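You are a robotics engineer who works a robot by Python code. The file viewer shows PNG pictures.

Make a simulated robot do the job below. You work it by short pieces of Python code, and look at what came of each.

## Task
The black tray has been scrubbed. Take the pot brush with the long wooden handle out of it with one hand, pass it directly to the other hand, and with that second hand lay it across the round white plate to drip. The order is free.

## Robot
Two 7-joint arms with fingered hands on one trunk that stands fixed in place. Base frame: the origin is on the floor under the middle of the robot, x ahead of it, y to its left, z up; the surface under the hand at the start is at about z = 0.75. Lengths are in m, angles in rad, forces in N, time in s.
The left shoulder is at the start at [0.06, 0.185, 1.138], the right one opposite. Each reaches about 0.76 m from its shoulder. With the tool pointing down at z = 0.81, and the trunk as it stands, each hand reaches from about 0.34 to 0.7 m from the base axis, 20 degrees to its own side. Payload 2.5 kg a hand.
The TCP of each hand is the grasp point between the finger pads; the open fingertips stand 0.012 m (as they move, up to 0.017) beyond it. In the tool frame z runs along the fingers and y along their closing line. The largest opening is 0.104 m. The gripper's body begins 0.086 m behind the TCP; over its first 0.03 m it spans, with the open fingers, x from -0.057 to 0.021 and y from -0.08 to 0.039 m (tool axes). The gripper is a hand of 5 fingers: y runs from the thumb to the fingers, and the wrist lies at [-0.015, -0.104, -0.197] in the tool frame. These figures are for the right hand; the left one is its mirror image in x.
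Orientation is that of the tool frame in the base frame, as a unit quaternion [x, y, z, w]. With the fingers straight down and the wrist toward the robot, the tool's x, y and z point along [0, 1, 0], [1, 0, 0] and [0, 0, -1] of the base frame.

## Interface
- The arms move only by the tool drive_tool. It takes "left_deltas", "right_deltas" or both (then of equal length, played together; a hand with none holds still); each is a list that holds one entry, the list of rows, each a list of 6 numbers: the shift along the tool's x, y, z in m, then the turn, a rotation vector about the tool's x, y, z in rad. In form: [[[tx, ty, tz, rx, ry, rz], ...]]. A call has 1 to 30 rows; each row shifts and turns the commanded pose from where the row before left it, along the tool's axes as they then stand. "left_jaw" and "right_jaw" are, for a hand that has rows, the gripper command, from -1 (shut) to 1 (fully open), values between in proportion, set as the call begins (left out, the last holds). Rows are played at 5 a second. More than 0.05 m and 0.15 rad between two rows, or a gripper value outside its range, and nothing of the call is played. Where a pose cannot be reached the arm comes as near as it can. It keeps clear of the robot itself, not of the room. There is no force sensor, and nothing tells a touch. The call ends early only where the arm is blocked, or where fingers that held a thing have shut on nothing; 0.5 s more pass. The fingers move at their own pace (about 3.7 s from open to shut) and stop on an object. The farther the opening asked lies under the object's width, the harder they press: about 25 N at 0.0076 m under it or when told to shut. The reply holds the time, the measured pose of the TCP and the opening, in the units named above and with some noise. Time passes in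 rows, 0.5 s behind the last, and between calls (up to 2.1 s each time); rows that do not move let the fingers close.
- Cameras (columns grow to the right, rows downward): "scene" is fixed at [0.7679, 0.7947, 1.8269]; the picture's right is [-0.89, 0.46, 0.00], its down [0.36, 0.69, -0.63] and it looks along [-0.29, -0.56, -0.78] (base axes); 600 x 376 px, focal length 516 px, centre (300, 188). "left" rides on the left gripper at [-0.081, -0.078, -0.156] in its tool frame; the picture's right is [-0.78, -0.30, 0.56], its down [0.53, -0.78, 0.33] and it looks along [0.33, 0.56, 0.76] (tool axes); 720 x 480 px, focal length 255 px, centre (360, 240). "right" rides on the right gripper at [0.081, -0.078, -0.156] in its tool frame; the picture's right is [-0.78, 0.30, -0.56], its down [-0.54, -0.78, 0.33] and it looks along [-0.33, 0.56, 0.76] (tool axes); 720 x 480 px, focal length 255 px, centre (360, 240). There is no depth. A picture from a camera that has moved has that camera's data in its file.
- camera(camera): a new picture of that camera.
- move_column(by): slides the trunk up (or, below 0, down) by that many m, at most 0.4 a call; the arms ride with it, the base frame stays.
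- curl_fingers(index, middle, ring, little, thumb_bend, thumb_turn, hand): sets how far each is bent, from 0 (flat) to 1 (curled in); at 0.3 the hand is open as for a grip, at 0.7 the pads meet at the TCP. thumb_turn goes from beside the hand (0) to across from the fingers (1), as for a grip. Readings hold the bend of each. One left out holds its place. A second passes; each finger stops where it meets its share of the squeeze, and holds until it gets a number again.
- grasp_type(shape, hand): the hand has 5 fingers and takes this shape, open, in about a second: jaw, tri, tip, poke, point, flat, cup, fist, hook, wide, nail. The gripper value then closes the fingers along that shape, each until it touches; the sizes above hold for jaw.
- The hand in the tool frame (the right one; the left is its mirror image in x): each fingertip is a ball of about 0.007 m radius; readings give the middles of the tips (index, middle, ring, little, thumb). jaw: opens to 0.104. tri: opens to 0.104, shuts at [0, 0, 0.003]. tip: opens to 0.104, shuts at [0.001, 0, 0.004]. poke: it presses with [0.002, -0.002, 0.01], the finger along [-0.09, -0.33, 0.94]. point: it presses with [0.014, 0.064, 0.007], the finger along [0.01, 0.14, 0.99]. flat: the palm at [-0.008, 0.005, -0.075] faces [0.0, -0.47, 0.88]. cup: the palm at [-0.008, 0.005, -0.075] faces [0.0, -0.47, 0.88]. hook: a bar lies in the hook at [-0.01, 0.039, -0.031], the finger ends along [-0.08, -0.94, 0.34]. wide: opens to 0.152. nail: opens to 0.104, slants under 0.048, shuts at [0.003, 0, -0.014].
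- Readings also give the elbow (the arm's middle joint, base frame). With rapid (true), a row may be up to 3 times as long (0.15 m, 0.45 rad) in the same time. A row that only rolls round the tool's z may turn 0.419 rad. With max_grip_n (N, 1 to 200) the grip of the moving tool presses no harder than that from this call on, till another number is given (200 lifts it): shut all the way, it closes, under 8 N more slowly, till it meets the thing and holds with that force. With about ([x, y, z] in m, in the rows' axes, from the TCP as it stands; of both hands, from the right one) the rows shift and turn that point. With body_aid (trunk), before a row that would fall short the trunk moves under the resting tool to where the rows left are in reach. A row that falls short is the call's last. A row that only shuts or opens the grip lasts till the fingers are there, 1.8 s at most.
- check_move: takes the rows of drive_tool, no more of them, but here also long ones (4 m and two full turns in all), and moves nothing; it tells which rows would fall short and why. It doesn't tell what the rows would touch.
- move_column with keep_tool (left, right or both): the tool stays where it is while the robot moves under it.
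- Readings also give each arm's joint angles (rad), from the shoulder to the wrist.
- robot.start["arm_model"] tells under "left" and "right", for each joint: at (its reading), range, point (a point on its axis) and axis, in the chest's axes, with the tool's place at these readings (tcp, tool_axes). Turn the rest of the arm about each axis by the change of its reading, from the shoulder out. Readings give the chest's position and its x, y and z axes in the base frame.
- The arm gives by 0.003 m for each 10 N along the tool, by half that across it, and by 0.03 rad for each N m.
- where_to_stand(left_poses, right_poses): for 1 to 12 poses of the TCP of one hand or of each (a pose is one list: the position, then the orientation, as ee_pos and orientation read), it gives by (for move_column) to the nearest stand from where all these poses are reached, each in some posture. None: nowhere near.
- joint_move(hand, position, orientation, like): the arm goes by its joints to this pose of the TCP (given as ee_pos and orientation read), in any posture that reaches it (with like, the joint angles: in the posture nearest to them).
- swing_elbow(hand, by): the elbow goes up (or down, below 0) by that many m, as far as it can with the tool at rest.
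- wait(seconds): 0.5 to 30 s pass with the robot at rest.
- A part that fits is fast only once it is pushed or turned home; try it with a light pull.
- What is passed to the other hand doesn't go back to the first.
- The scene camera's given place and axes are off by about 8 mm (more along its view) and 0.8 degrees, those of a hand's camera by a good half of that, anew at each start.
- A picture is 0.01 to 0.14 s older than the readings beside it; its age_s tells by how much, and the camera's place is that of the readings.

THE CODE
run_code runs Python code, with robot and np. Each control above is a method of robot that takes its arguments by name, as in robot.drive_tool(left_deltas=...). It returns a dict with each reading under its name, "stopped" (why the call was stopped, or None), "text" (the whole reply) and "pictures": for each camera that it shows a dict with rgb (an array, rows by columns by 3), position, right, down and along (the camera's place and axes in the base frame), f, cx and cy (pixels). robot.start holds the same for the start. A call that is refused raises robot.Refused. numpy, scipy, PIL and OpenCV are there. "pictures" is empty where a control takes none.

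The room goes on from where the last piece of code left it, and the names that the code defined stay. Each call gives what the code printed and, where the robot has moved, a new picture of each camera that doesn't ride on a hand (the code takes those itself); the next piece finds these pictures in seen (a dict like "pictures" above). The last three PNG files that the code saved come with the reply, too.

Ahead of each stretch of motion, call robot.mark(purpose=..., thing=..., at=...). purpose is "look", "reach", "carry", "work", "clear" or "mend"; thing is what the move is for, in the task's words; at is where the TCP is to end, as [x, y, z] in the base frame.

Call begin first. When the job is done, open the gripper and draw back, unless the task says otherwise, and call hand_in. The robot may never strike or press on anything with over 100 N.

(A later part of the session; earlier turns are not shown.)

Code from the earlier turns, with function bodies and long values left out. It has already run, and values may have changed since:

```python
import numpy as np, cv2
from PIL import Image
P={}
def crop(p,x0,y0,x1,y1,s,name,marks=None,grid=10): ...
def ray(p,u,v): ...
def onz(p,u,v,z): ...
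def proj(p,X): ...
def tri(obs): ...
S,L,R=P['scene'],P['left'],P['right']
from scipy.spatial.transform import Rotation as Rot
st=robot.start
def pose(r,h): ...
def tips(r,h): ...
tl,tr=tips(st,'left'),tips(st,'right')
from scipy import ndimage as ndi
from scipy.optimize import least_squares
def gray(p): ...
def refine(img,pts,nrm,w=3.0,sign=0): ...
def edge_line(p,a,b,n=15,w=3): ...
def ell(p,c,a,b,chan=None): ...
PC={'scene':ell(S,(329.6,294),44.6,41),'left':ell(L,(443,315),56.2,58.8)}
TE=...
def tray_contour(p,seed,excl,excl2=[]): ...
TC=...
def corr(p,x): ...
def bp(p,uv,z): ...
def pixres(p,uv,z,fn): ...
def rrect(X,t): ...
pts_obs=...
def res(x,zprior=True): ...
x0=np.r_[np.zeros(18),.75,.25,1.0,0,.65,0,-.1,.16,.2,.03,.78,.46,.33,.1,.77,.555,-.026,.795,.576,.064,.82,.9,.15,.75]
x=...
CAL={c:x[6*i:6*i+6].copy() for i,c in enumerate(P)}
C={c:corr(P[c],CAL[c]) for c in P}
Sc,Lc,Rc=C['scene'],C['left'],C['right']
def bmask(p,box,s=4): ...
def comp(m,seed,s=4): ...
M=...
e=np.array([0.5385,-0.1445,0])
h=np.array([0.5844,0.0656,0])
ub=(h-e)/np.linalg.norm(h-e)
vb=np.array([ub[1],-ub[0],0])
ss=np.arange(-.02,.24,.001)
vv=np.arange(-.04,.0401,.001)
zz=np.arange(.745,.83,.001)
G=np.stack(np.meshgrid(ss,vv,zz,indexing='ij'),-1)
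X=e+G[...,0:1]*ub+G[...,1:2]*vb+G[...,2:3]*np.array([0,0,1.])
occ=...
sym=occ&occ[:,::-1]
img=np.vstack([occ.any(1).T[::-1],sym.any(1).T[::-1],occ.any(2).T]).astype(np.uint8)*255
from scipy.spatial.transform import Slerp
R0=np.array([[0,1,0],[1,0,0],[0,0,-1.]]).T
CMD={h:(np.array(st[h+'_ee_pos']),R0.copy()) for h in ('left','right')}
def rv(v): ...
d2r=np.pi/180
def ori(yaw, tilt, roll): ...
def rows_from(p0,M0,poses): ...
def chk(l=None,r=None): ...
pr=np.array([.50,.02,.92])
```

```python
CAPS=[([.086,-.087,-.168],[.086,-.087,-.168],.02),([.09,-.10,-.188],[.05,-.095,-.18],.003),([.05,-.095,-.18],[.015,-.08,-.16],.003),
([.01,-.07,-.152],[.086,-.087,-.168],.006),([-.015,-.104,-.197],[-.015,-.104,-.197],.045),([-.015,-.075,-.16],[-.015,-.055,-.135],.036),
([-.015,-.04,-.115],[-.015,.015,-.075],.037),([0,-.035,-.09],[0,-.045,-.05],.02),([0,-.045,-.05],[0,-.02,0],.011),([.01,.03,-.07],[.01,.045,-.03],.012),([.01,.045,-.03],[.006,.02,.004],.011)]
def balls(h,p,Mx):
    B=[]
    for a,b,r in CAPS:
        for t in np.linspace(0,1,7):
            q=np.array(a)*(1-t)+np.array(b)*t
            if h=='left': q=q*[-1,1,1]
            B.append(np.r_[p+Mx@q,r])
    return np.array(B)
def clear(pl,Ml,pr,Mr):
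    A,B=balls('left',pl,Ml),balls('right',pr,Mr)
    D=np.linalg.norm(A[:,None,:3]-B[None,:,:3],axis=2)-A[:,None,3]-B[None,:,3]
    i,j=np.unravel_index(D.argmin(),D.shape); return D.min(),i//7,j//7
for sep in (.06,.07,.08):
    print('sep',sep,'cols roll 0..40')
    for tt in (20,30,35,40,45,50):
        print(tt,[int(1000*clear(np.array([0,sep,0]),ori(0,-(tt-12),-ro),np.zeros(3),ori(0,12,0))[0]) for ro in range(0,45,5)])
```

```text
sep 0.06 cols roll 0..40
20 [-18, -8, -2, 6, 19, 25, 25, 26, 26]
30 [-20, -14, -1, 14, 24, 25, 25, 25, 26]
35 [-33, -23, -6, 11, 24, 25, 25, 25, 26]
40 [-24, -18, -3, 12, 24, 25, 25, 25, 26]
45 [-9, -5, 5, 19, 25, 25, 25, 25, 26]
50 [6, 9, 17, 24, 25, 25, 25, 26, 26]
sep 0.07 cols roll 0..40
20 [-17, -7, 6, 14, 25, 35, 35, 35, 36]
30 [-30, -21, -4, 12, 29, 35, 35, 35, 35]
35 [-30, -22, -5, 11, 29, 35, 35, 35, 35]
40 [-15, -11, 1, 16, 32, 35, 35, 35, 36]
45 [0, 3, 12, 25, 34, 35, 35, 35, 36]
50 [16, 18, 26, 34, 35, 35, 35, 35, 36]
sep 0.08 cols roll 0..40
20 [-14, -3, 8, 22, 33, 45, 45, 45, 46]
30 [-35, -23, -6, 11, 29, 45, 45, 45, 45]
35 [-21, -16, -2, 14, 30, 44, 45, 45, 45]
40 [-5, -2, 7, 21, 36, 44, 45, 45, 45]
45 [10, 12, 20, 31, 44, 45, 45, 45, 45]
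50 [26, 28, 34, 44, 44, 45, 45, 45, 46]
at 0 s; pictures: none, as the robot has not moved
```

```python
from scipy.interpolate import PchipInterpolator, CubicSpline
def ease(t): return t*t*(3-2*t)
def path(h,goal,Mg,n,ctrl=(),rot_span=(0,1),ez=ease):
    p0,M0=CMD[h]; pts=[p0]+[np.array(c,float) for c in ctrl]+[np.array(goal,float)]
    def bez(t):
        q=list(pts)
        while len(q)>1: q=[a*(1-t)+b*t for a,b in zip(q[:-1],q[1:])]
        return q[0]
    tt=np.linspace(0,1,400); Q=np.array([bez(t) for t in tt]); al=np.r_[0,np.cumsum(np.linalg.norm(np.diff(Q,axis=0),axis=1))]
    al=al/al[-1] if al[-1]>1e-9 else tt
    sl=Slerp([0,1],Rot.from_matrix([M0,Mg])); out=[]
    for i in range(1,n+1):
        u=i/n; s=ez(u); w=ease(np.clip((u-rot_span[0])/(rot_span[1]-rot_span[0]),0,1))
        out.append((bez(np.interp(s,al,tt)),sl(w).as_matrix()))
    return out
def jaw(w): return float(np.clip(w/.104*2-1,-1,1))
LAST={}
def go(l=None,r=None,**kw):
    global LAST
    if l: kw['left_deltas']=[rows_from(*CMD['left'],l)]
    if r: kw['right_deltas']=[rows_from(*CMD['right'],r)]
    out=robot.drive_tool(**kw); LAST=out
    if l: CMD['left']=l[-1]
    if r: CMD['right']=r[-1]
    print('t',out['time'],'stopped',out['stopped'])
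    for h in ('left','right'):
        p,Mx=pose(out,h)
        print(h,p,'err',p-CMD[h][0],Rot.from_matrix(Mx@CMD[h][1].T).as_rotvec(),'w',out[h+'_width'],'bend',out[h+'_bend'])
    return out
def cam(c):
    r=robot.camera(camera=c); return corr(r['pictures'][c],CAL[c]),r['pictures'][c]
Mr=ori(-12.3,12,2)
hc=e+.055*ub-.001*vb+np.array([0,0,.767])
pg=hc-.005*Mr[:,2]+.001*vb
pre=pg-.055*Mr[:,2]
print(pg,pre)
print(chk(r=[(pre,Mr),(pg,Mr),(np.array([.5,.03,.92]),ori(0,12,8))]))
robot.mark(purpose='reach',thing='pot brush',at=[float(v) for v in pg])
o=go(r=path('right',pre,Mr,10,ctrl=[pre-.07*Mr[:,2]]),right_jaw=jaw(.038))
print(o['text'])
R1,R1raw=cam('right'); L1,L1raw=cam('left'); S1,S1raw=cam('scene'); o1=o
axis=np.array([e+s*ub-.001*vb+[0,0,.761+.11*s] for s in np.arange(0,.121,.02)])
crop(R1,150,130,510,430,4,'a.png',marks=np.vstack([proj(R1,axis),proj(R1,tips(o,'right')),proj(R1,x[33:39].reshape(2,3))]),grid=20)
crop(S1,180,100,300,230,8,'b.png',marks=np.vstack([proj(S1,axis),proj(S1,tips(o,'right'))]))
```

```text
[ 0.5502 -0.0918  0.7719] [ 0.5496 -0.1034  0.8257]
every row is in reach
right fingertips at the last pose, as now bent (base frame): [[0.557, 0.037, 0.911], [0.557, 0.021, 0.906], [0.557, 0.003, 0.906], [0.558, -0.016, 0.922], [0.441, 0.031, 0.927]]
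t 2.5 stopped None
left [0.4384 0.3011 1.0751] err [0. 0. 0.] [0. 0. 0.] w 0.1036 bend [0.3, 0.3, 0.3, 0.3, 0.3, 0.97]
right [ 0.5486 -0.1022  0.8256] err [-0.001   0.0012 -0.0001] [ 0.0005 -0.001   0.0016] w 0.0392 bend [0.56, 0.56, 0.55, 0.55, 0.55, 1.0]
time: 2.5
left_ee_pos: [0.4384, 0.3011, 1.0751]
left_orientation: [0.707, 0.707, 0.0, 0.0]
left_width: 0.1036
left_shape: jaw
left_bend: [0.3, 0.3, 0.3, 0.3, 0.3, 0.97]
left_fingertips: [[-0.006, 0.0579, 0.0026], [0.0113, 0.0587, 0.0038], [0.0281, 0.0603, 0.0], [0.0432, 0.0568, -0.0191], [-0.0002, -0.0596, 0.0022]]
left_joint angles: [1.014, 1.065, -0.288, 1.946, 1.166, -1.845, 0.485]
left_elbow: [0.1895, 0.4195, 1.0849]
right_ee_pos: [0.5486, -0.1022, 0.8256]
right_orientation: [0.775, 0.623, 0.071, -0.079]
right_width: 0.0392
right_shape: jaw
right_bend: [0.56, 0.56, 0.55, 0.55, 0.55, 1.0]
right_fingertips: [[0.0061, 0.027, 0.0043], [-0.0113, 0.0255, 0.0043], [-0.0269, 0.0268, -0.0003], [-0.0417, 0.0296, -0.0117], [-0.0001, -0.0268, 0.0024]]
right_joint angles: [0.908, 0.567, -1.044, 1.574, 0.567, -1.222, 1.168]
right_elbow: [0.2522, -0.313, 1.0015]
right joints allow a turn about the tool's z of: [1.571, -1.745]
trunk travel left (down, up): [-0.533, 0.407]
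chest position: [0.0002, 0.0012, 1.1386]
chest axes: [[1.0, 0.0, 0.0], [0.0, 1.0, 0.0], [0.0, 0.0, 1.0]]
at 2 s; pictures: scene, a.png, b.png
```

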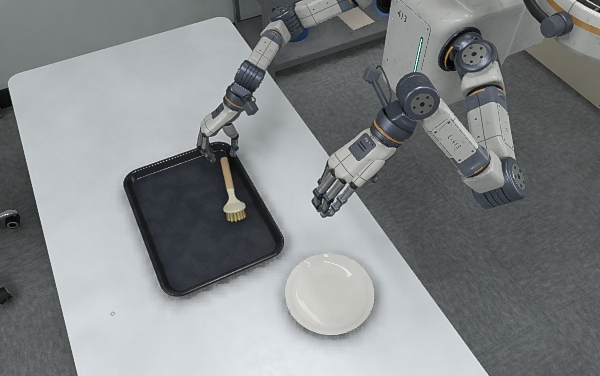

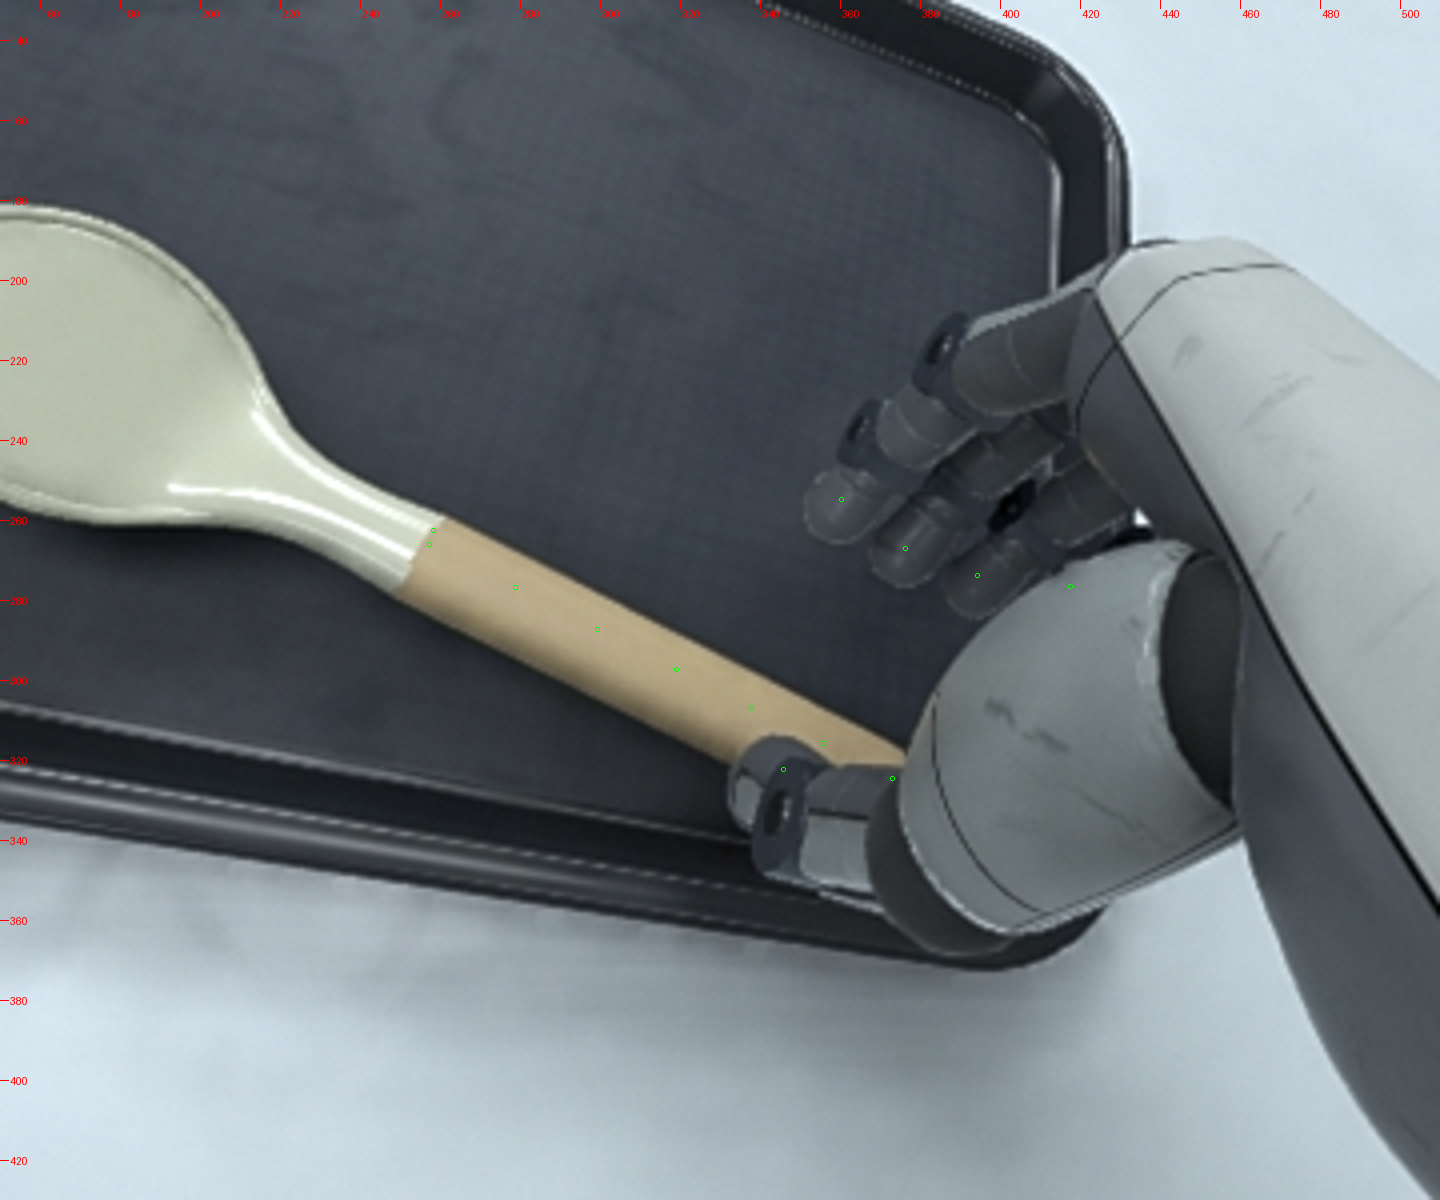

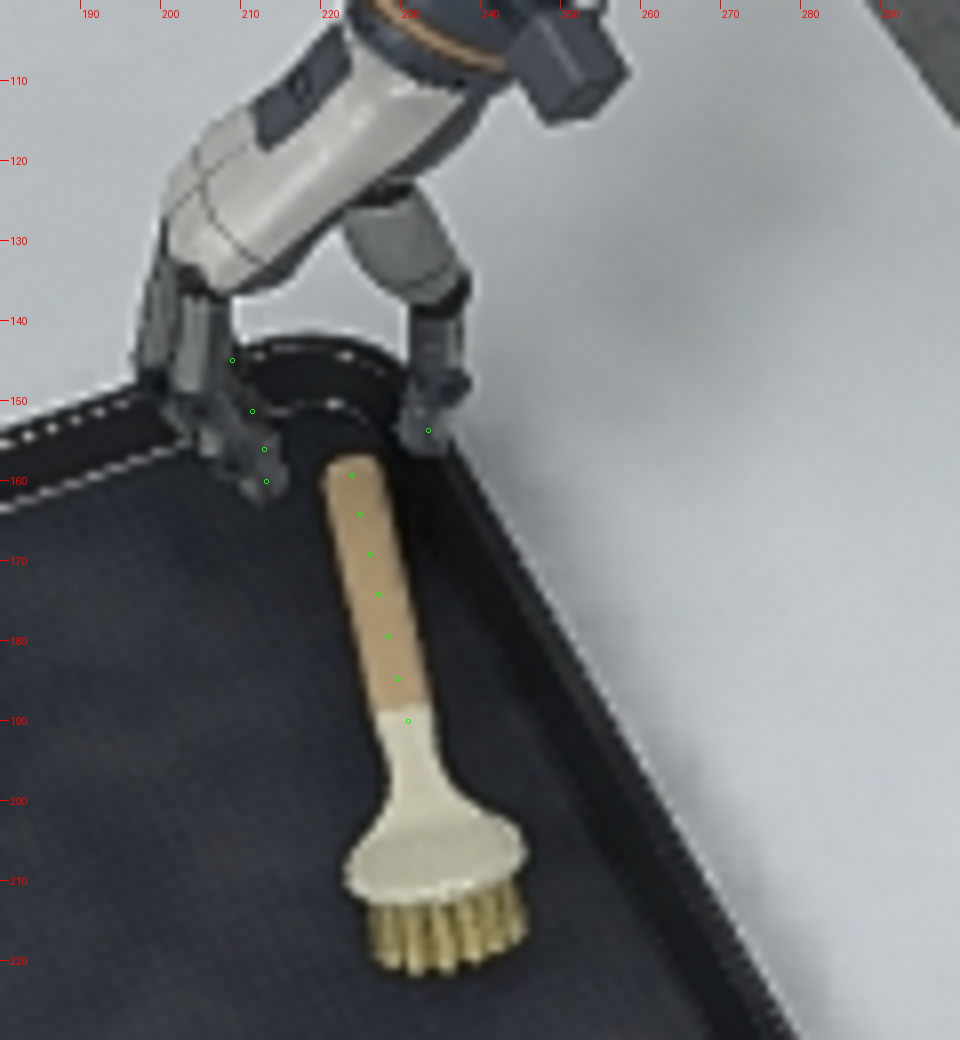

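```python
def wood_edges(p,a,b,n=10,w=14):
    rgb=p['rgb'].astype(float); img=rgb[...,0]-rgb[...,2]
    a,b=proj(p,a),proj(p,b); d=(b-a)/np.linalg.norm(b-a); nn=np.array([-d[1],d[0]]); out=[]
    for t in np.linspace(0,1,n):
        q=a+t*(b-a); ts=np.arange(-w,w,.1); xy=q+ts[:,None]*nn
        v=ndi.map_coordinates(img,[xy[:,1]-.5,xy[:,0]-.5],order=1); g=np.gradient(ndi.gaussian_filter1d(v,5))
        out.append((xy[g.argmax()],xy[g.argmin()]))
    return np.array(out)
ax=lambda s:e+s*ub-.001*vb+[0,0,.761+.11*s]
WE=[(Sc,wood_edges(Sc,ax(.01),ax(.105),w=7)),(Lc,wood_edges(Lc,ax(.045),ax(.11))),(Rc,wood_edges(Rc,ax(.01),ax(.11))),(R1,wood_edges(R1,ax(.06),ax(.115),w=18))]
def plane(p,uv):
    D=np.array([ray(p,*q)[1] for q in uv]); n=np.linalg.svd(D)[2][-1]; return n*np.sign(n@vb),p['position']
for s in (.06,.11):
    A=[];B=[]
    for p,E in WE:
        (n1,o_),(n2,_)=plane(p,E[:,0]),plane(p,E[:,1])
        d1,d2=n1@(o_-ax(s)),n2@(o_-ax(s)); n=(n1+n2)/2
        print(s,'view angle',np.degrees(np.arctan2(n[2],n@vb)).round(1),'width',abs(d1-d2).round(4),'off',((d1+d2)/2).round(4))
        A.append([n@vb,n[2]]);B.append((d1+d2)/2)
    print(np.linalg.lstsq(np.array(A),np.array(B),rcond=None)[0])
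print('junction',tri([(Sc,230.3,188.5),(Lc,627.8,141.3),(Rc,247.5,272),(R1,256.2,264)]))
def rr_pts(t,z):
    cx,cy,yaw,a,b,r=t; out=[]
    for k,(sx,sy) in enumerate([(1,1),(-1,1),(-1,-1),(1,-1)]):
        for th in np.linspace(0,np.pi/2,5)+k*np.pi/2: out.append([sx*(a-r)+r*np.cos(th),sy*(b-r)+r*np.sin(th),0])
    out=np.array(out); out=np.vstack([out]+[out[5*k+4]*(1-t)+out[(5*k+5)%20]*t for k in range(4) for t in np.linspace(.1,.9,9)])
    return out@rv([0,0,yaw]).T+[cx,cy,z]
crop(R1,0,0,720,480,2,'a.png',marks=np.vstack([proj(R1,rr_pts(x[22:28],x[28])),proj(R1,x[33:].reshape(3,3))]),grid=50)
```

```text
0.06 view angle -1.4 width 0.0199 off 0.0005
0.06 view angle 29.5 width 0.0208 off 0.0015
0.06 view angle 17.0 width 0.0205 off -0.0009
0.06 view angle 16.4 width 0.0205 off -0.0029
[-0.0007  0.0008]
0.11 view angle -1.4 width 0.0195 off 0.001
0.11 view angle 29.5 width 0.0201 off 0.0011
0.11 view angle 17.0 width 0.0203 off -0.0009
0.11 view angle 16.4 width 0.0197 off -0.0029
[-0.0003 -0.0006]
junction (array([ 0.5635, -0.0271,  0.781 ]), [array([0.3, 0. ]), array([1. , 0.5]), array([-0.3, -0.9]), array([ 1.6, -1. ])])
at 2 s; pictures: a.png
```

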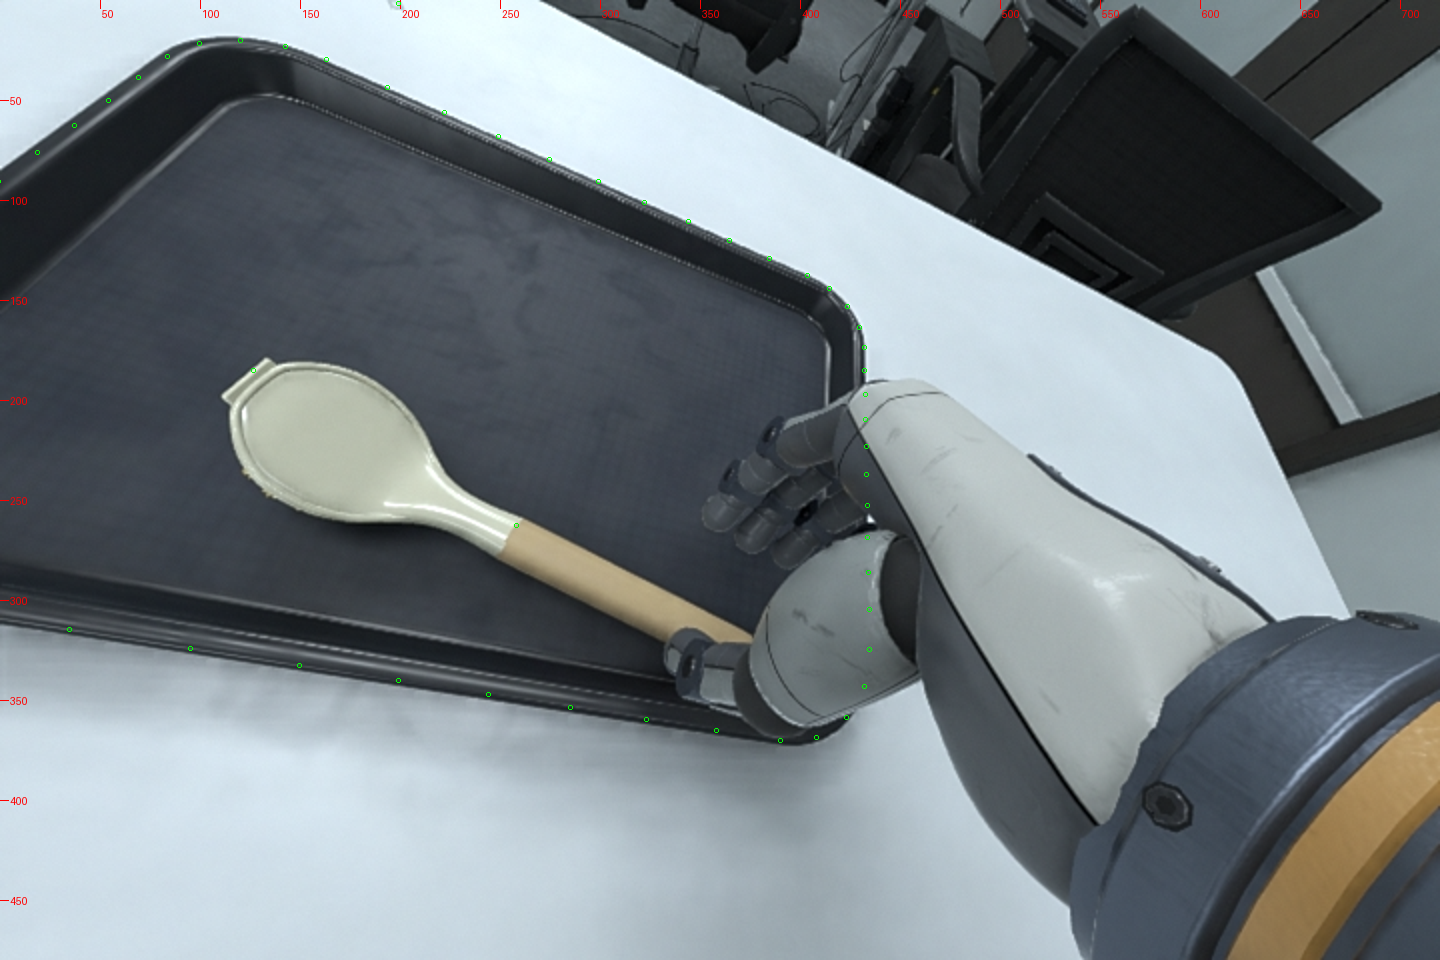

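```python
Mr=ori(-12.3,12,0.5)
pg=hc-.0025*Mr[:,2]+.0005*vb
robot.mark(purpose='reach',thing='pot brush',at=[float(v) for v in pg])
o=go(r=path('right',pg,Mr,6))
assert o['stopped'] is None and np.linalg.norm(pose(o,'right')[0]-pg)<.004
R2,R2raw=cam('right'); o2=o
o=go(r=[CMD['right']]*1,right_jaw=-1,max_grip_n=25)
print(o['text'])
R3,_=cam('right'); L3,_=cam('left'); S3,_=cam('scene'); o3=o
crop(R2,60,130,480,420,3,'a.png',marks=np.vstack([proj(R2,axis),proj(R2,tips(o2,'right')),proj(R2,x[33:39].reshape(2,3))]),grid=20)
crop(R3,60,130,480,420,3,'b.png',marks=np.vstack([proj(R3,axis),proj(R3,tips(o,'right')),proj(R3,x[33:39].reshape(2,3))]),grid=20)
crop(S3,180,110,300,240,8,'c.png',marks=np.vstack([proj(S3,axis),proj(S3,tips(o,'right'))]))
```

```text
t 4.1 stopped None
left [0.4384 0.3011 1.0751] err [0. 0. 0.] [0. 0. 0.] w 0.1036 bend [0.3, 0.3, 0.3, 0.3, 0.3, 0.97]
right [ 0.5499 -0.0909  0.7705] err [0.0002 0.0003 0.0011] [ 0.0005 -0.0009  0.0046] w 0.0392 bend [0.56, 0.56, 0.55, 0.55, 0.55, 1.0]
t 6.2 stopped None
left [0.4384 0.3011 1.0751] err [0. 0. 0.] [0. 0. 0.] w 0.1036 bend [0.3, 0.3, 0.3, 0.3, 0.3, 0.97]
right [ 0.55   -0.0909  0.7708] err [0.0003 0.0003 0.0014] [ 0.0005 -0.0009  0.0046] w 0.0116 bend [0.65, 0.66, 0.68, 0.7, 0.64, 1.0]
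time: 6.2
left_ee_pos: [0.4384, 0.3011, 1.0751]
left_orientation: [0.707, 0.707, 0.0, 0.0]
left_width: 0.1036
left_shape: jaw
left_bend: [0.3, 0.3, 0.3, 0.3, 0.3, 0.97]
left_fingertips: [[-0.006, 0.0579, 0.0026], [0.0113, 0.0587, 0.0038], [0.0281, 0.0603, 0.0], [0.0432, 0.0568, -0.0191], [-0.0002, -0.0596, 0.0022]]
left_joint angles: [1.014, 1.065, -0.288, 1.946, 1.166, -1.845, 0.485]
left_elbow: [0.1895, 0.4195, 1.0849]
right_ee_pos: [0.55, -0.0909, 0.7708]
right_orientation: [0.773, 0.625, 0.079, -0.069]
right_width: 0.0116
right_shape: jaw
right_bend: [0.65, 0.66, 0.68, 0.7, 0.64, 1.0]
right_fingertips: [[0.0043, 0.0134, 0.0047], [-0.0103, 0.0119, 0.0036], [-0.0271, 0.011, -0.0006], [-0.0425, 0.0092, -0.0121], [0.0007, -0.015, 0.003]]
right_joint angles: [0.815, 0.501, -1.08, 1.461, 0.435, -1.084, 1.208]
right_elbow: [0.2463, -0.2988, 0.9763]
right joints allow a turn about the tool's z of: [1.396, -0.698]
trunk travel left (down, up): [-0.533, 0.407]
chest position: [0.0001, 0.0012, 1.1386]
chest axes: [[1.0, 0.0, 0.0001], [0.0, 1.0, 0.0], [-0.0001, 0.0, 1.0]]
at 6 s; pictures: scene, a.png, b.png, c.png
```

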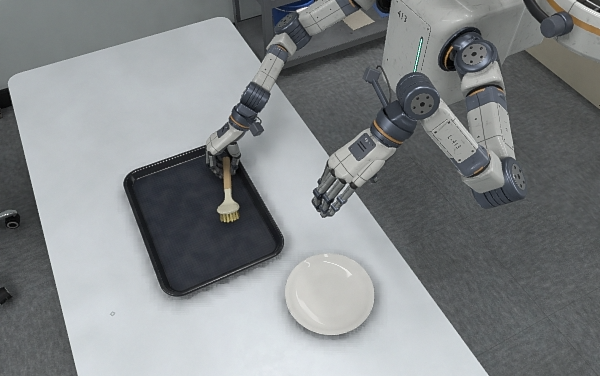

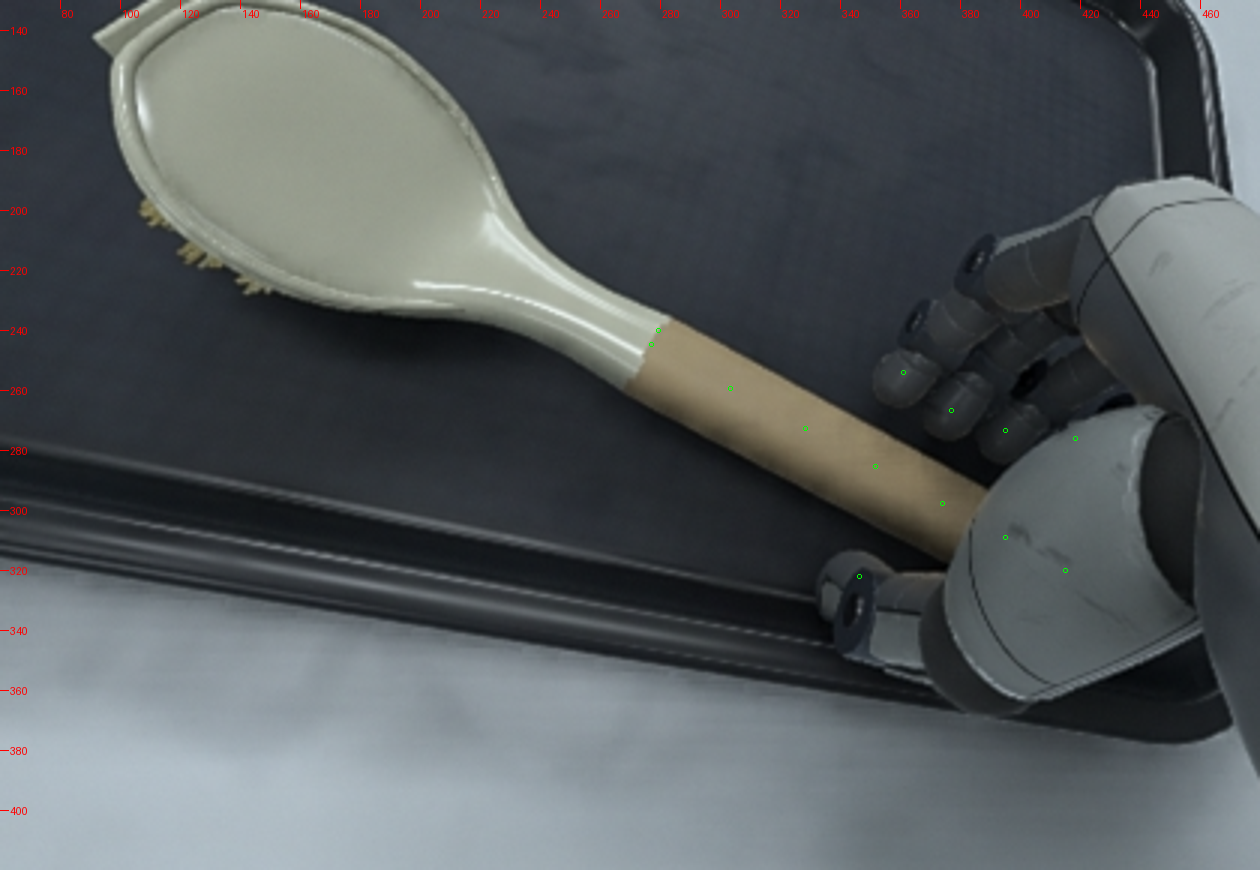

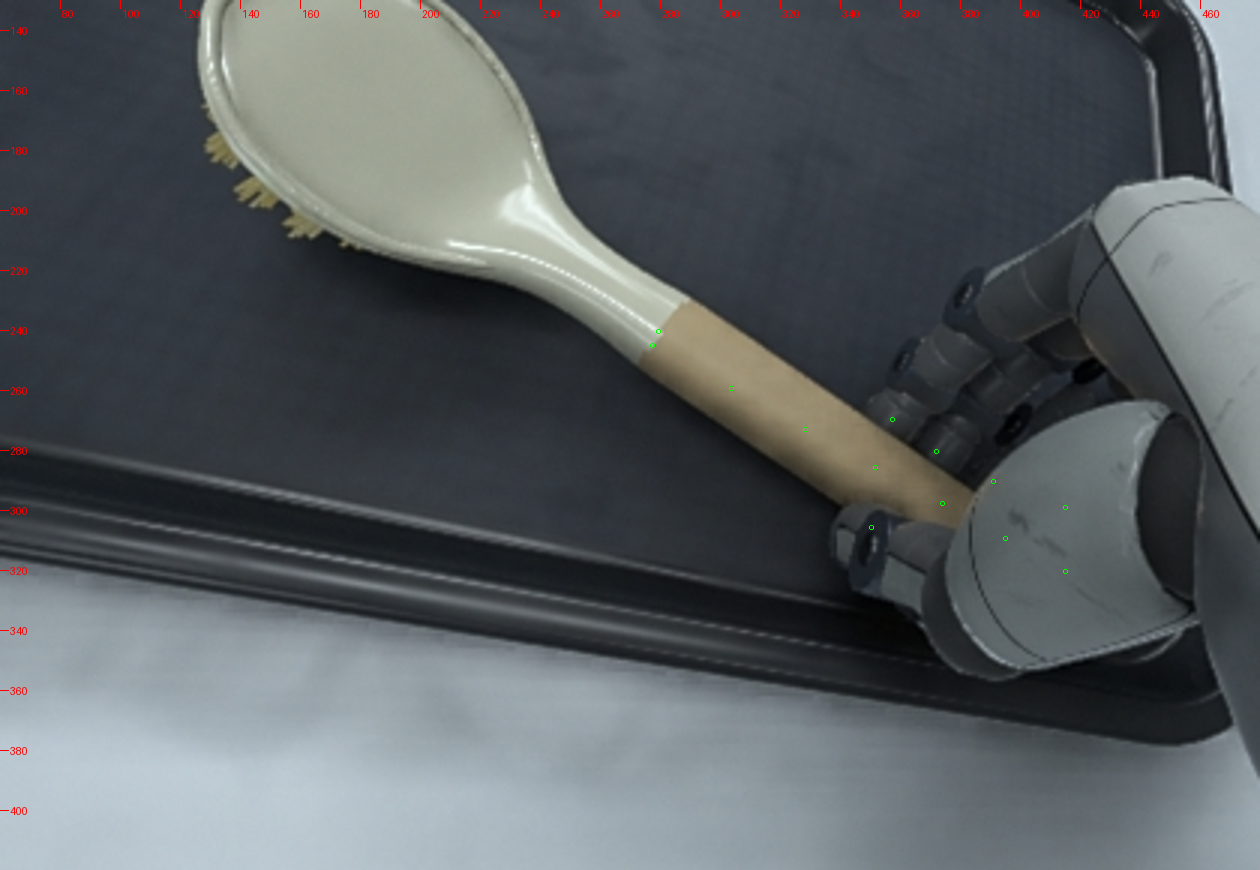

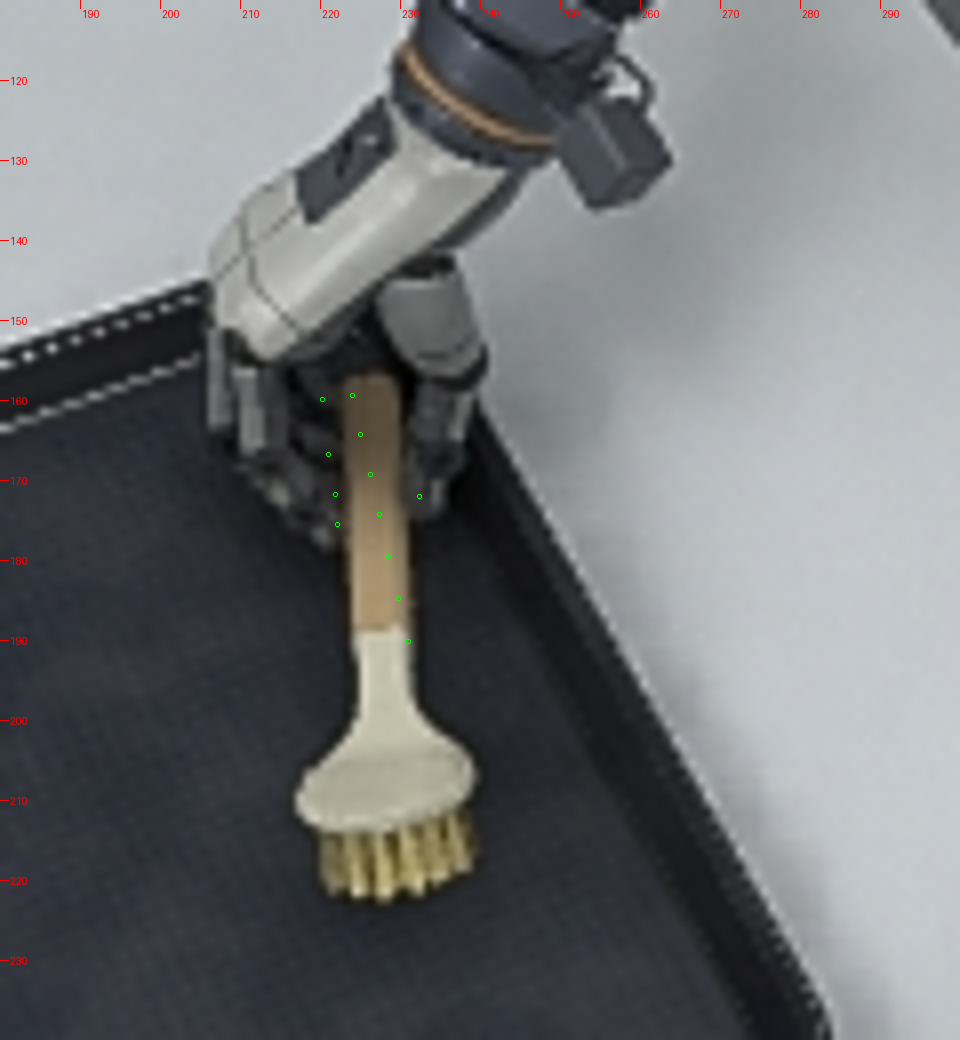

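```python
PH=np.array([.51,.0,.90]); MH=ori(-2,12,5)
robot.mark(purpose='carry',thing='pot brush',at=[float(v) for v in PH])
o=go(r=path('right',pg+[0,.002,.04],Mr,5))
print(o['right_fingertips'])
R4,_=cam('right'); L4,_=cam('left'); S4,_=cam('scene'); o4=o
crop(R3,60,70,480,380,3,'a.png',grid=20)
crop(R4,60,70,480,380,3,'b.png',grid=20)
crop(L4,500,20,720,220,5,'c.png',grid=20)
```

```text
t 7.5 stopped None
left [0.4384 0.3011 1.0751] err [0. 0. 0.] [0. 0. 0.] w 0.1036 bend [0.3, 0.3, 0.3, 0.3, 0.3, 0.97]
right [ 0.5498 -0.0894  0.8099] err [ 0.0001 -0.0002  0.0005] [-0.0024 -0.0005  0.0033] w 0.0107 bend [0.64, 0.67, 0.69, 0.7, 0.63, 1.0]
[[0.0043, 0.0134, 0.0047], [-0.0103, 0.0119, 0.0036], [-0.0277, 0.0103, 0.0], [-0.0425, 0.0092, -0.0121], [0.0007, -0.015, 0.003]]
at 8 s; pictures: scene, a.png, b.png, c.png
```

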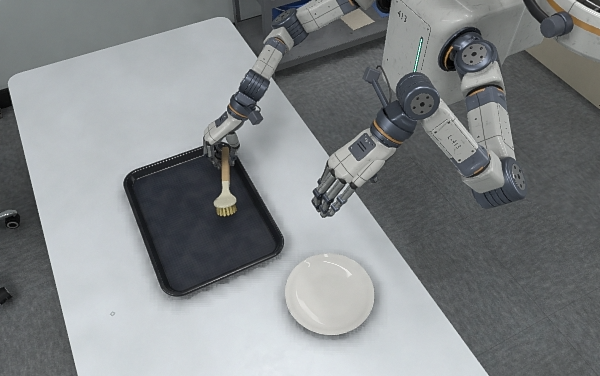

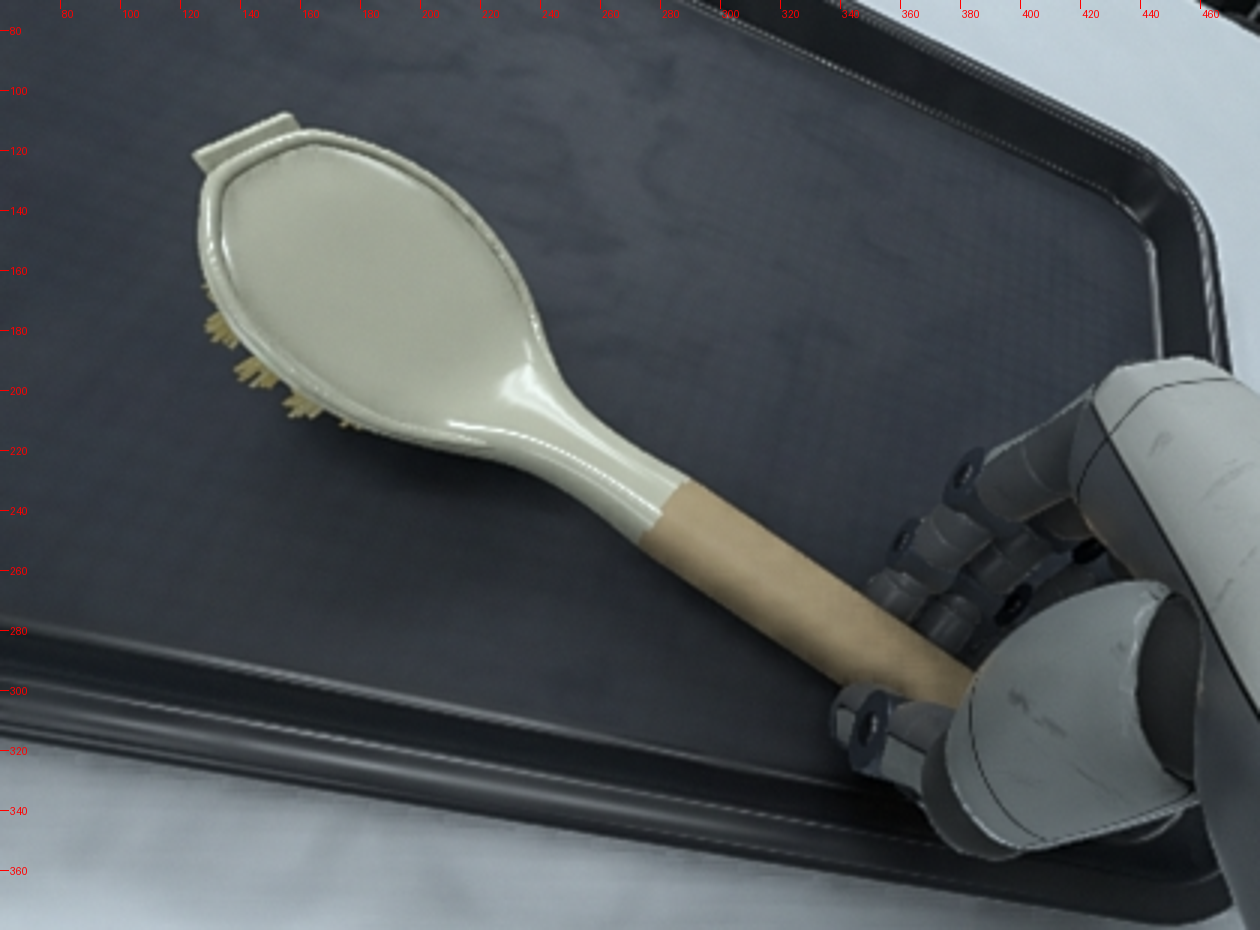

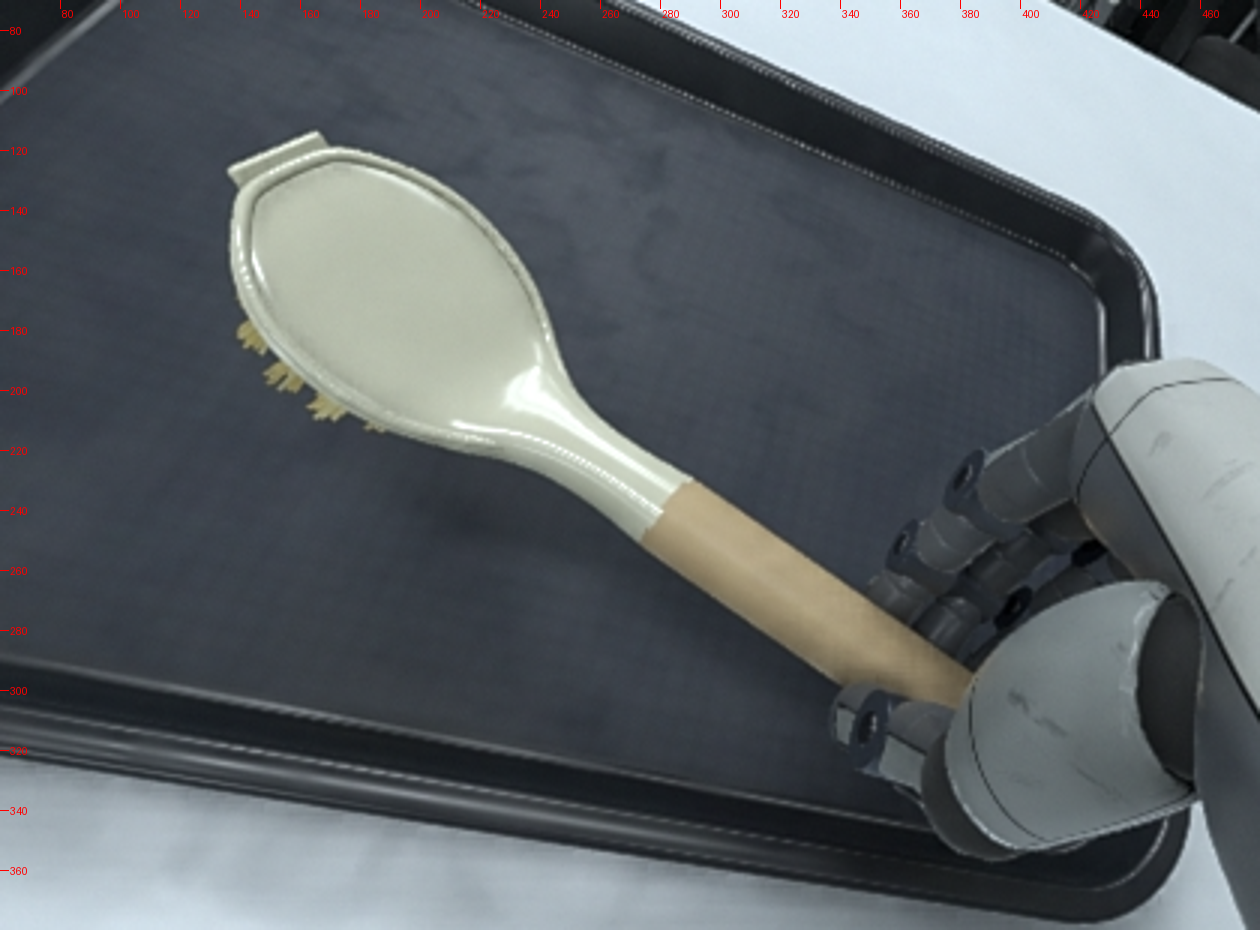

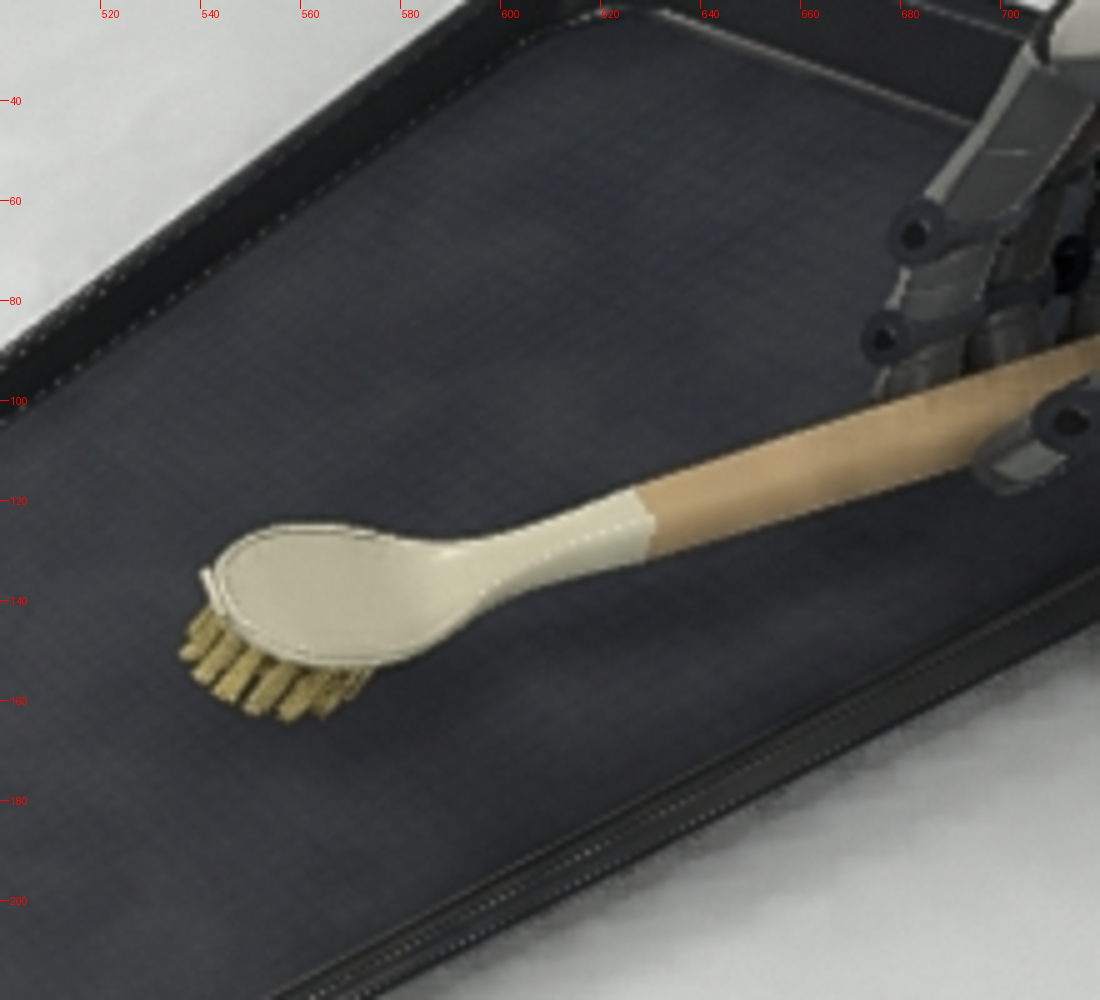

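```python
cn,r1=tri([(Rc,184.3,219.2),(R1,111,196.5),(R2,91.5,142.5),(Lc,554.3,166.5)]); cf,r2=tri([(Rc,197.8,210),(R1,133.5,179.3),(Lc,548.3,157.3)])
jn,r3=tri([(R2,275.6,247.2),(R1,254.5,268.5),(Rc,246.3,273.1),(Lc,627.6,144.2)])
print(cn,r1,cf,r2,jn,r3,sep='\n')
# brush frame: x along handle to head, y to its left, z up; origin on the axis at the handle's end
bx=ub+[0,0,.11]; bx/=np.linalg.norm(bx); by=-vb; B0=np.c_[bx,by,np.cross(bx,by)]; b0=ax(0)-.002*vb
FB={k:B0.T@(v-b0) for k,v in dict(cn=cn,cf=cf,jn=jn).items()}; print(FB)
def fit_brush(obs,lines,p0,B0_):
    mids=[]
    for p,s0,s1,w in lines:
        E=wood_edges(p,p0+B0_[:,0]*s0,p0+B0_[:,0]*s1,n=6,w=w); mids.append((p,E.mean(1)))
    def f(y):
        Bm=B0_@rv(y[3:]); pp=p0+y[:3]; r=[]
        for p,k,uv in obs: r.append(proj(p,pp+Bm@FB[k])-uv)
        for p,m in mids:
            a,b=proj(p,pp),proj(p,pp+Bm[:,0]*.12); d=(b-a)/np.linalg.norm(b-a); r.append((m-a)@[-d[1],d[0]]*.6)
        return np.concatenate(r)
    s=least_squares(f,np.zeros(6),x_scale=.01,loss='soft_l1'); print('res',s.fun.round(1))
    return p0+s.x[:3],B0_@rv(s.x[3:])
def ypr(Bm): return np.degrees([np.arctan2(-Bm[0,0],Bm[1,0]),np.arcsin(Bm[2,0]),np.arcsin(Bm[2,1])]).round(1)
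Bg=rv([0,0,-7*d2r])@B0@rv([0,3*d2r,0]); pg0=b0+B0[:,0]*.055+[0,.002,.04]-Bg[:,0]*.055
b4,B4=fit_brush([(R4,'cn',(136.5,125.8)),(R4,'cf',(165.8,114)),(R4,'jn',(282.2,239.5)),(L4,'cf',(540.5,134)),(L4,'cn',(544.5,142.5)),(L4,'jn',(628.2,124.2))],[(R4,.08,.115,22),(L4,.08,.11,14),(S4,.08,.11,7)],pg0,Bg)
print(b4,ypr(B4),ypr(B0))
p4,M4=pose(o4,'right'); bR,BR=M4.T@(b4-p4),M4.T@B4; print(bR,BR,bR+BR[:,0]*.055)
bH,BH=PH+MH@bR,MH@BR; print(bH,ypr(BH),bH+BH[:,0]*.12)
```

```text
[0.574  0.0678 0.8101]
[array([-0.5, -0.5]), array([ 2.4, -0.2]), array([-0.4, -2.9]), array([0.9, 1. ])]
[0.5923 0.0639 0.8105]
[array([-0.7, -0.5]), array([ 2.1, -2.5]), array([1.1, 1. ])]
[ 0.5613 -0.0265  0.7762]
[array([ 0.5, -1.3]), array([ 1.5, -1.4]), array([-1. , -0.1]), array([1.2, 0.8])]
{'cn': array([0.2191, 0.0076, 0.0253]), 'cf': array([ 0.2192, -0.0111,  0.0257]), 'jn': array([ 0.1211, -0.0001,  0.002 ])}
res [ 0.6 -0.4 -0.1 -0.2 -0.1 -2.3  0.8  2.7  0.6  3.   1.4  1.8 -0.9 -0.9
 -0.8 -0.7 -0.8 -0.7  1.6  1.7  1.7  1.8  1.7  1.7  0.7  0.8  0.8  0.8
  0.8  0.9]
[ 0.5282 -0.1401  0.8026] [-20.1   2.5   7.1] [-12.3   6.3  -0. ]
[-0.0544 -0.0104 -0.0039] [[ 0.9774  0.1541  0.1449]
 [ 0.139  -0.9842  0.1094]
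 [ 0.1595 -0.0868 -0.9834]] [-0.0007 -0.0028  0.0049]
[ 0.4971 -0.0537  0.8934] [-10.2   2.   11.7] [0.5183 0.0644 0.8976]
at 8 s; pictures: none, as the robot has not moved
```

```python
for tl_,rl in [(-10,-17),(-10,-20),(-14,-20),(-18,-20),(-22,-17),(-25,-15),(-8,-20)]:
    ML=ori(-16,tl_,rl); gl=bH+BH[:,0]*.116-.003*ML[:,2]
    print(tl_,rl,[ (int(1000*c[0]),int(c[1]),int(c[2])) for c in [clear(gl-d*ML[:,2]+.3*d*ML[:,0],ML,PH,MH) for d in (0,.015,.03,.045,.06,.09)]])
ML=ori(-16,-14,-20); gl=bH+BH[:,0]*.116-.003*ML[:,2]; prel=gl-.05*ML[:,2]+.015*ML[:,0]
pl_=path('left',prel,ML,14,ctrl=[prel-.05*ML[:,2]+.05*ML[:,0]],rot_span=(0,.8)); pr_=path('right',PH,MH,11,ctrl=[CMD['right'][0]+[0,.02,.06]]); pr_+=[pr_[-1]]*3
print([int(1000*clear(*a,*b)[0]) for a,b in zip(pl_,pr_)])
print(chk(pl_+[(gl,ML),(np.array([.476,.32,.86]),ML),(np.array([.476,.32,.785]),ML)],pr_+[pr_[-1]]*3))
```

```text
-10 -17 [(22, 10, 10), (32, 10, 10), (36, 0, 0), (37, 0, 0), (42, 0, 0), (49, 6, 0)]
-10 -20 [(22, 10, 10), (32, 10, 10), (44, 10, 10), (48, 0, 0), (47, 6, 0), (50, 6, 0)]
-14 -20 [(22, 10, 10), (33, 10, 10), (45, 10, 10), (49, 0, 0), (54, 0, 0), (63, 6, 0)]
-18 -20 [(22, 10, 10), (34, 10, 10), (46, 10, 10), (52, 0, 0), (59, 0, 0), (76, 6, 0)]
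-22 -17 [(22, 10, 10), (34, 10, 10), (42, 0, 0), (49, 0, 0), (58, 0, 0), (80, 0, 0)]
-25 -15 [(22, 10, 10), (34, 10, 10), (41, 0, 0), (50, 0, 0), (60, 0, 0), (84, 0, 0)]
-8 -20 [(22, 10, 10), (32, 10, 10), (43, 10, 10), (43, 6, 0), (41, 6, 0), (43, 6, 0)]
[292, 278, 257, 231, 202, 172, 145, 121, 100, 81, 66, 56, 52, 50]
every row is in reach
left fingertips at the last pose, as now bent (base frame): [[0.526, 0.3, 0.803], [0.533, 0.314, 0.799], [0.539, 0.331, 0.799], [0.536, 0.351, 0.812], [0.422, 0.336, 0.763]]
right fingertips at the last pose, as now bent (base frame): [[0.524, 0.006, 0.896], [0.521, -0.01, 0.893], [0.518, -0.026, 0.894], [0.518, -0.045, 0.902], [0.495, 0.002, 0.899]]
at 8 s; pictures: scene
```

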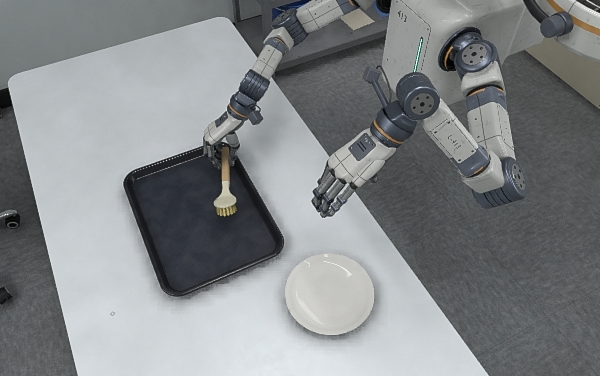

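```python
ML=ori(-16,-12,-17); gl=bH+BH[:,0]*.116-.003*ML[:,2]; prel=gl-.052*ML[:,2]+.010*ML[:,0]
pl_=path('left',prel,ML,14,ctrl=[prel-.06*ML[:,2]+.04*ML[:,0]],rot_span=(0,.8)); pr_=path('right',PH,MH,11,ctrl=[CMD['right'][0]+[0,.02,.06]]); pr_+=[pr_[-1]]*3
print([int(1000*clear(*a,*b)[0]) for a,b in zip(pl_,pr_)])
robot.mark(purpose='carry',thing='pot brush',at=[float(v) for v in PH])
o=go(l=pl_,r=pr_,left_jaw=jaw(.046)); o5=o
print(o['text'])
R5,R5raw=cam('right'); L5,L5raw=cam('left'); S5,_=cam('scene')
def bpts(b,Bm): return np.array([b+Bm[:,0]*s for s in np.arange(0,.101,.02)]+[b+Bm@v for v in FB.values()])
mk=np.vstack([bpts(bH,BH),tips(o,'left'),tips(o,'right')])
crop(R5,0,0,720,480,2,'a.png',marks=proj(R5,mk),grid=20)
crop(L5,0,0,720,480,2,'b.png',marks=proj(L5,mk),grid=20)
crop(S5,180,60,350,230,6,'c.png',marks=proj(S5,mk))
```

```text
[292, 277, 255, 228, 196, 165, 135, 110, 87, 69, 56, 46, 41, 40]
t 10.6 stopped None
left [0.5078 0.0864 0.9467] err [-0.0011  0.0014 -0.0002] [0.0008 0.0041 0.0056] w 0.0461 bend [0.52, 0.52, 0.52, 0.52, 0.52, 1.0]
right [0.5097 0.0004 0.9001] err [-0.0003  0.0004  0.0001] [0.0005 0.0028 0.0031] w 0.0106 bend [0.65, 0.67, 0.68, 0.7, 0.64, 1.0]
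time: 10.6
left_ee_pos: [0.5078, 0.0864, 0.9467]
left_orientation: [0.793, 0.582, 0.005, 0.178]
left_width: 0.0461
left_shape: jaw
left_bend: [0.52, 0.52, 0.52, 0.52, 0.52, 1.0]
left_fingertips: [[-0.006, 0.0298, 0.0038], [0.0111, 0.0303, 0.0036], [0.027, 0.0311, -0.0004], [0.0423, 0.0333, -0.0124], [-0.0001, -0.0316, 0.0031]]
left_joint angles: [0.67, 0.667, -0.571, 2.018, 0.707, -1.187, 0.592]
left_elbow: [0.2106, 0.3428, 0.9795]
right_ee_pos: [0.5097, 0.0004, 0.9001]
right_orientation: [0.717, 0.688, 0.044, -0.105]
right_width: 0.0106
right_shape: jaw
right_bend: [0.65, 0.67, 0.68, 0.7, 0.64, 1.0]
right_fingertips: [[0.0048, 0.0129, 0.0041], [-0.0103, 0.0119, 0.0036], [-0.0278, 0.0101, -0.0007], [-0.0425, 0.0092, -0.0121], [0.0004, -0.0145, 0.0028]]
right_joint angles: [1.058, 0.361, -1.038, 1.667, 0.677, -1.492, 1.147]
right_elbow: [0.2897, -0.2643, 1.022]
left joints allow a turn about the tool's z of: [3.316, -1.047]
right joints allow a turn about the tool's z of: [1.571, -1.92]
trunk travel left (down, up): [-0.533, 0.407]
chest position: [-0.0006, 0.0001, 1.1391]
chest axes: [[1.0, 0.0, -0.0001], [0.0, 1.0, 0.0], [0.0001, 0.0, 1.0]]
at 11 s; pictures: scene, a.png, b.png, c.png
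```

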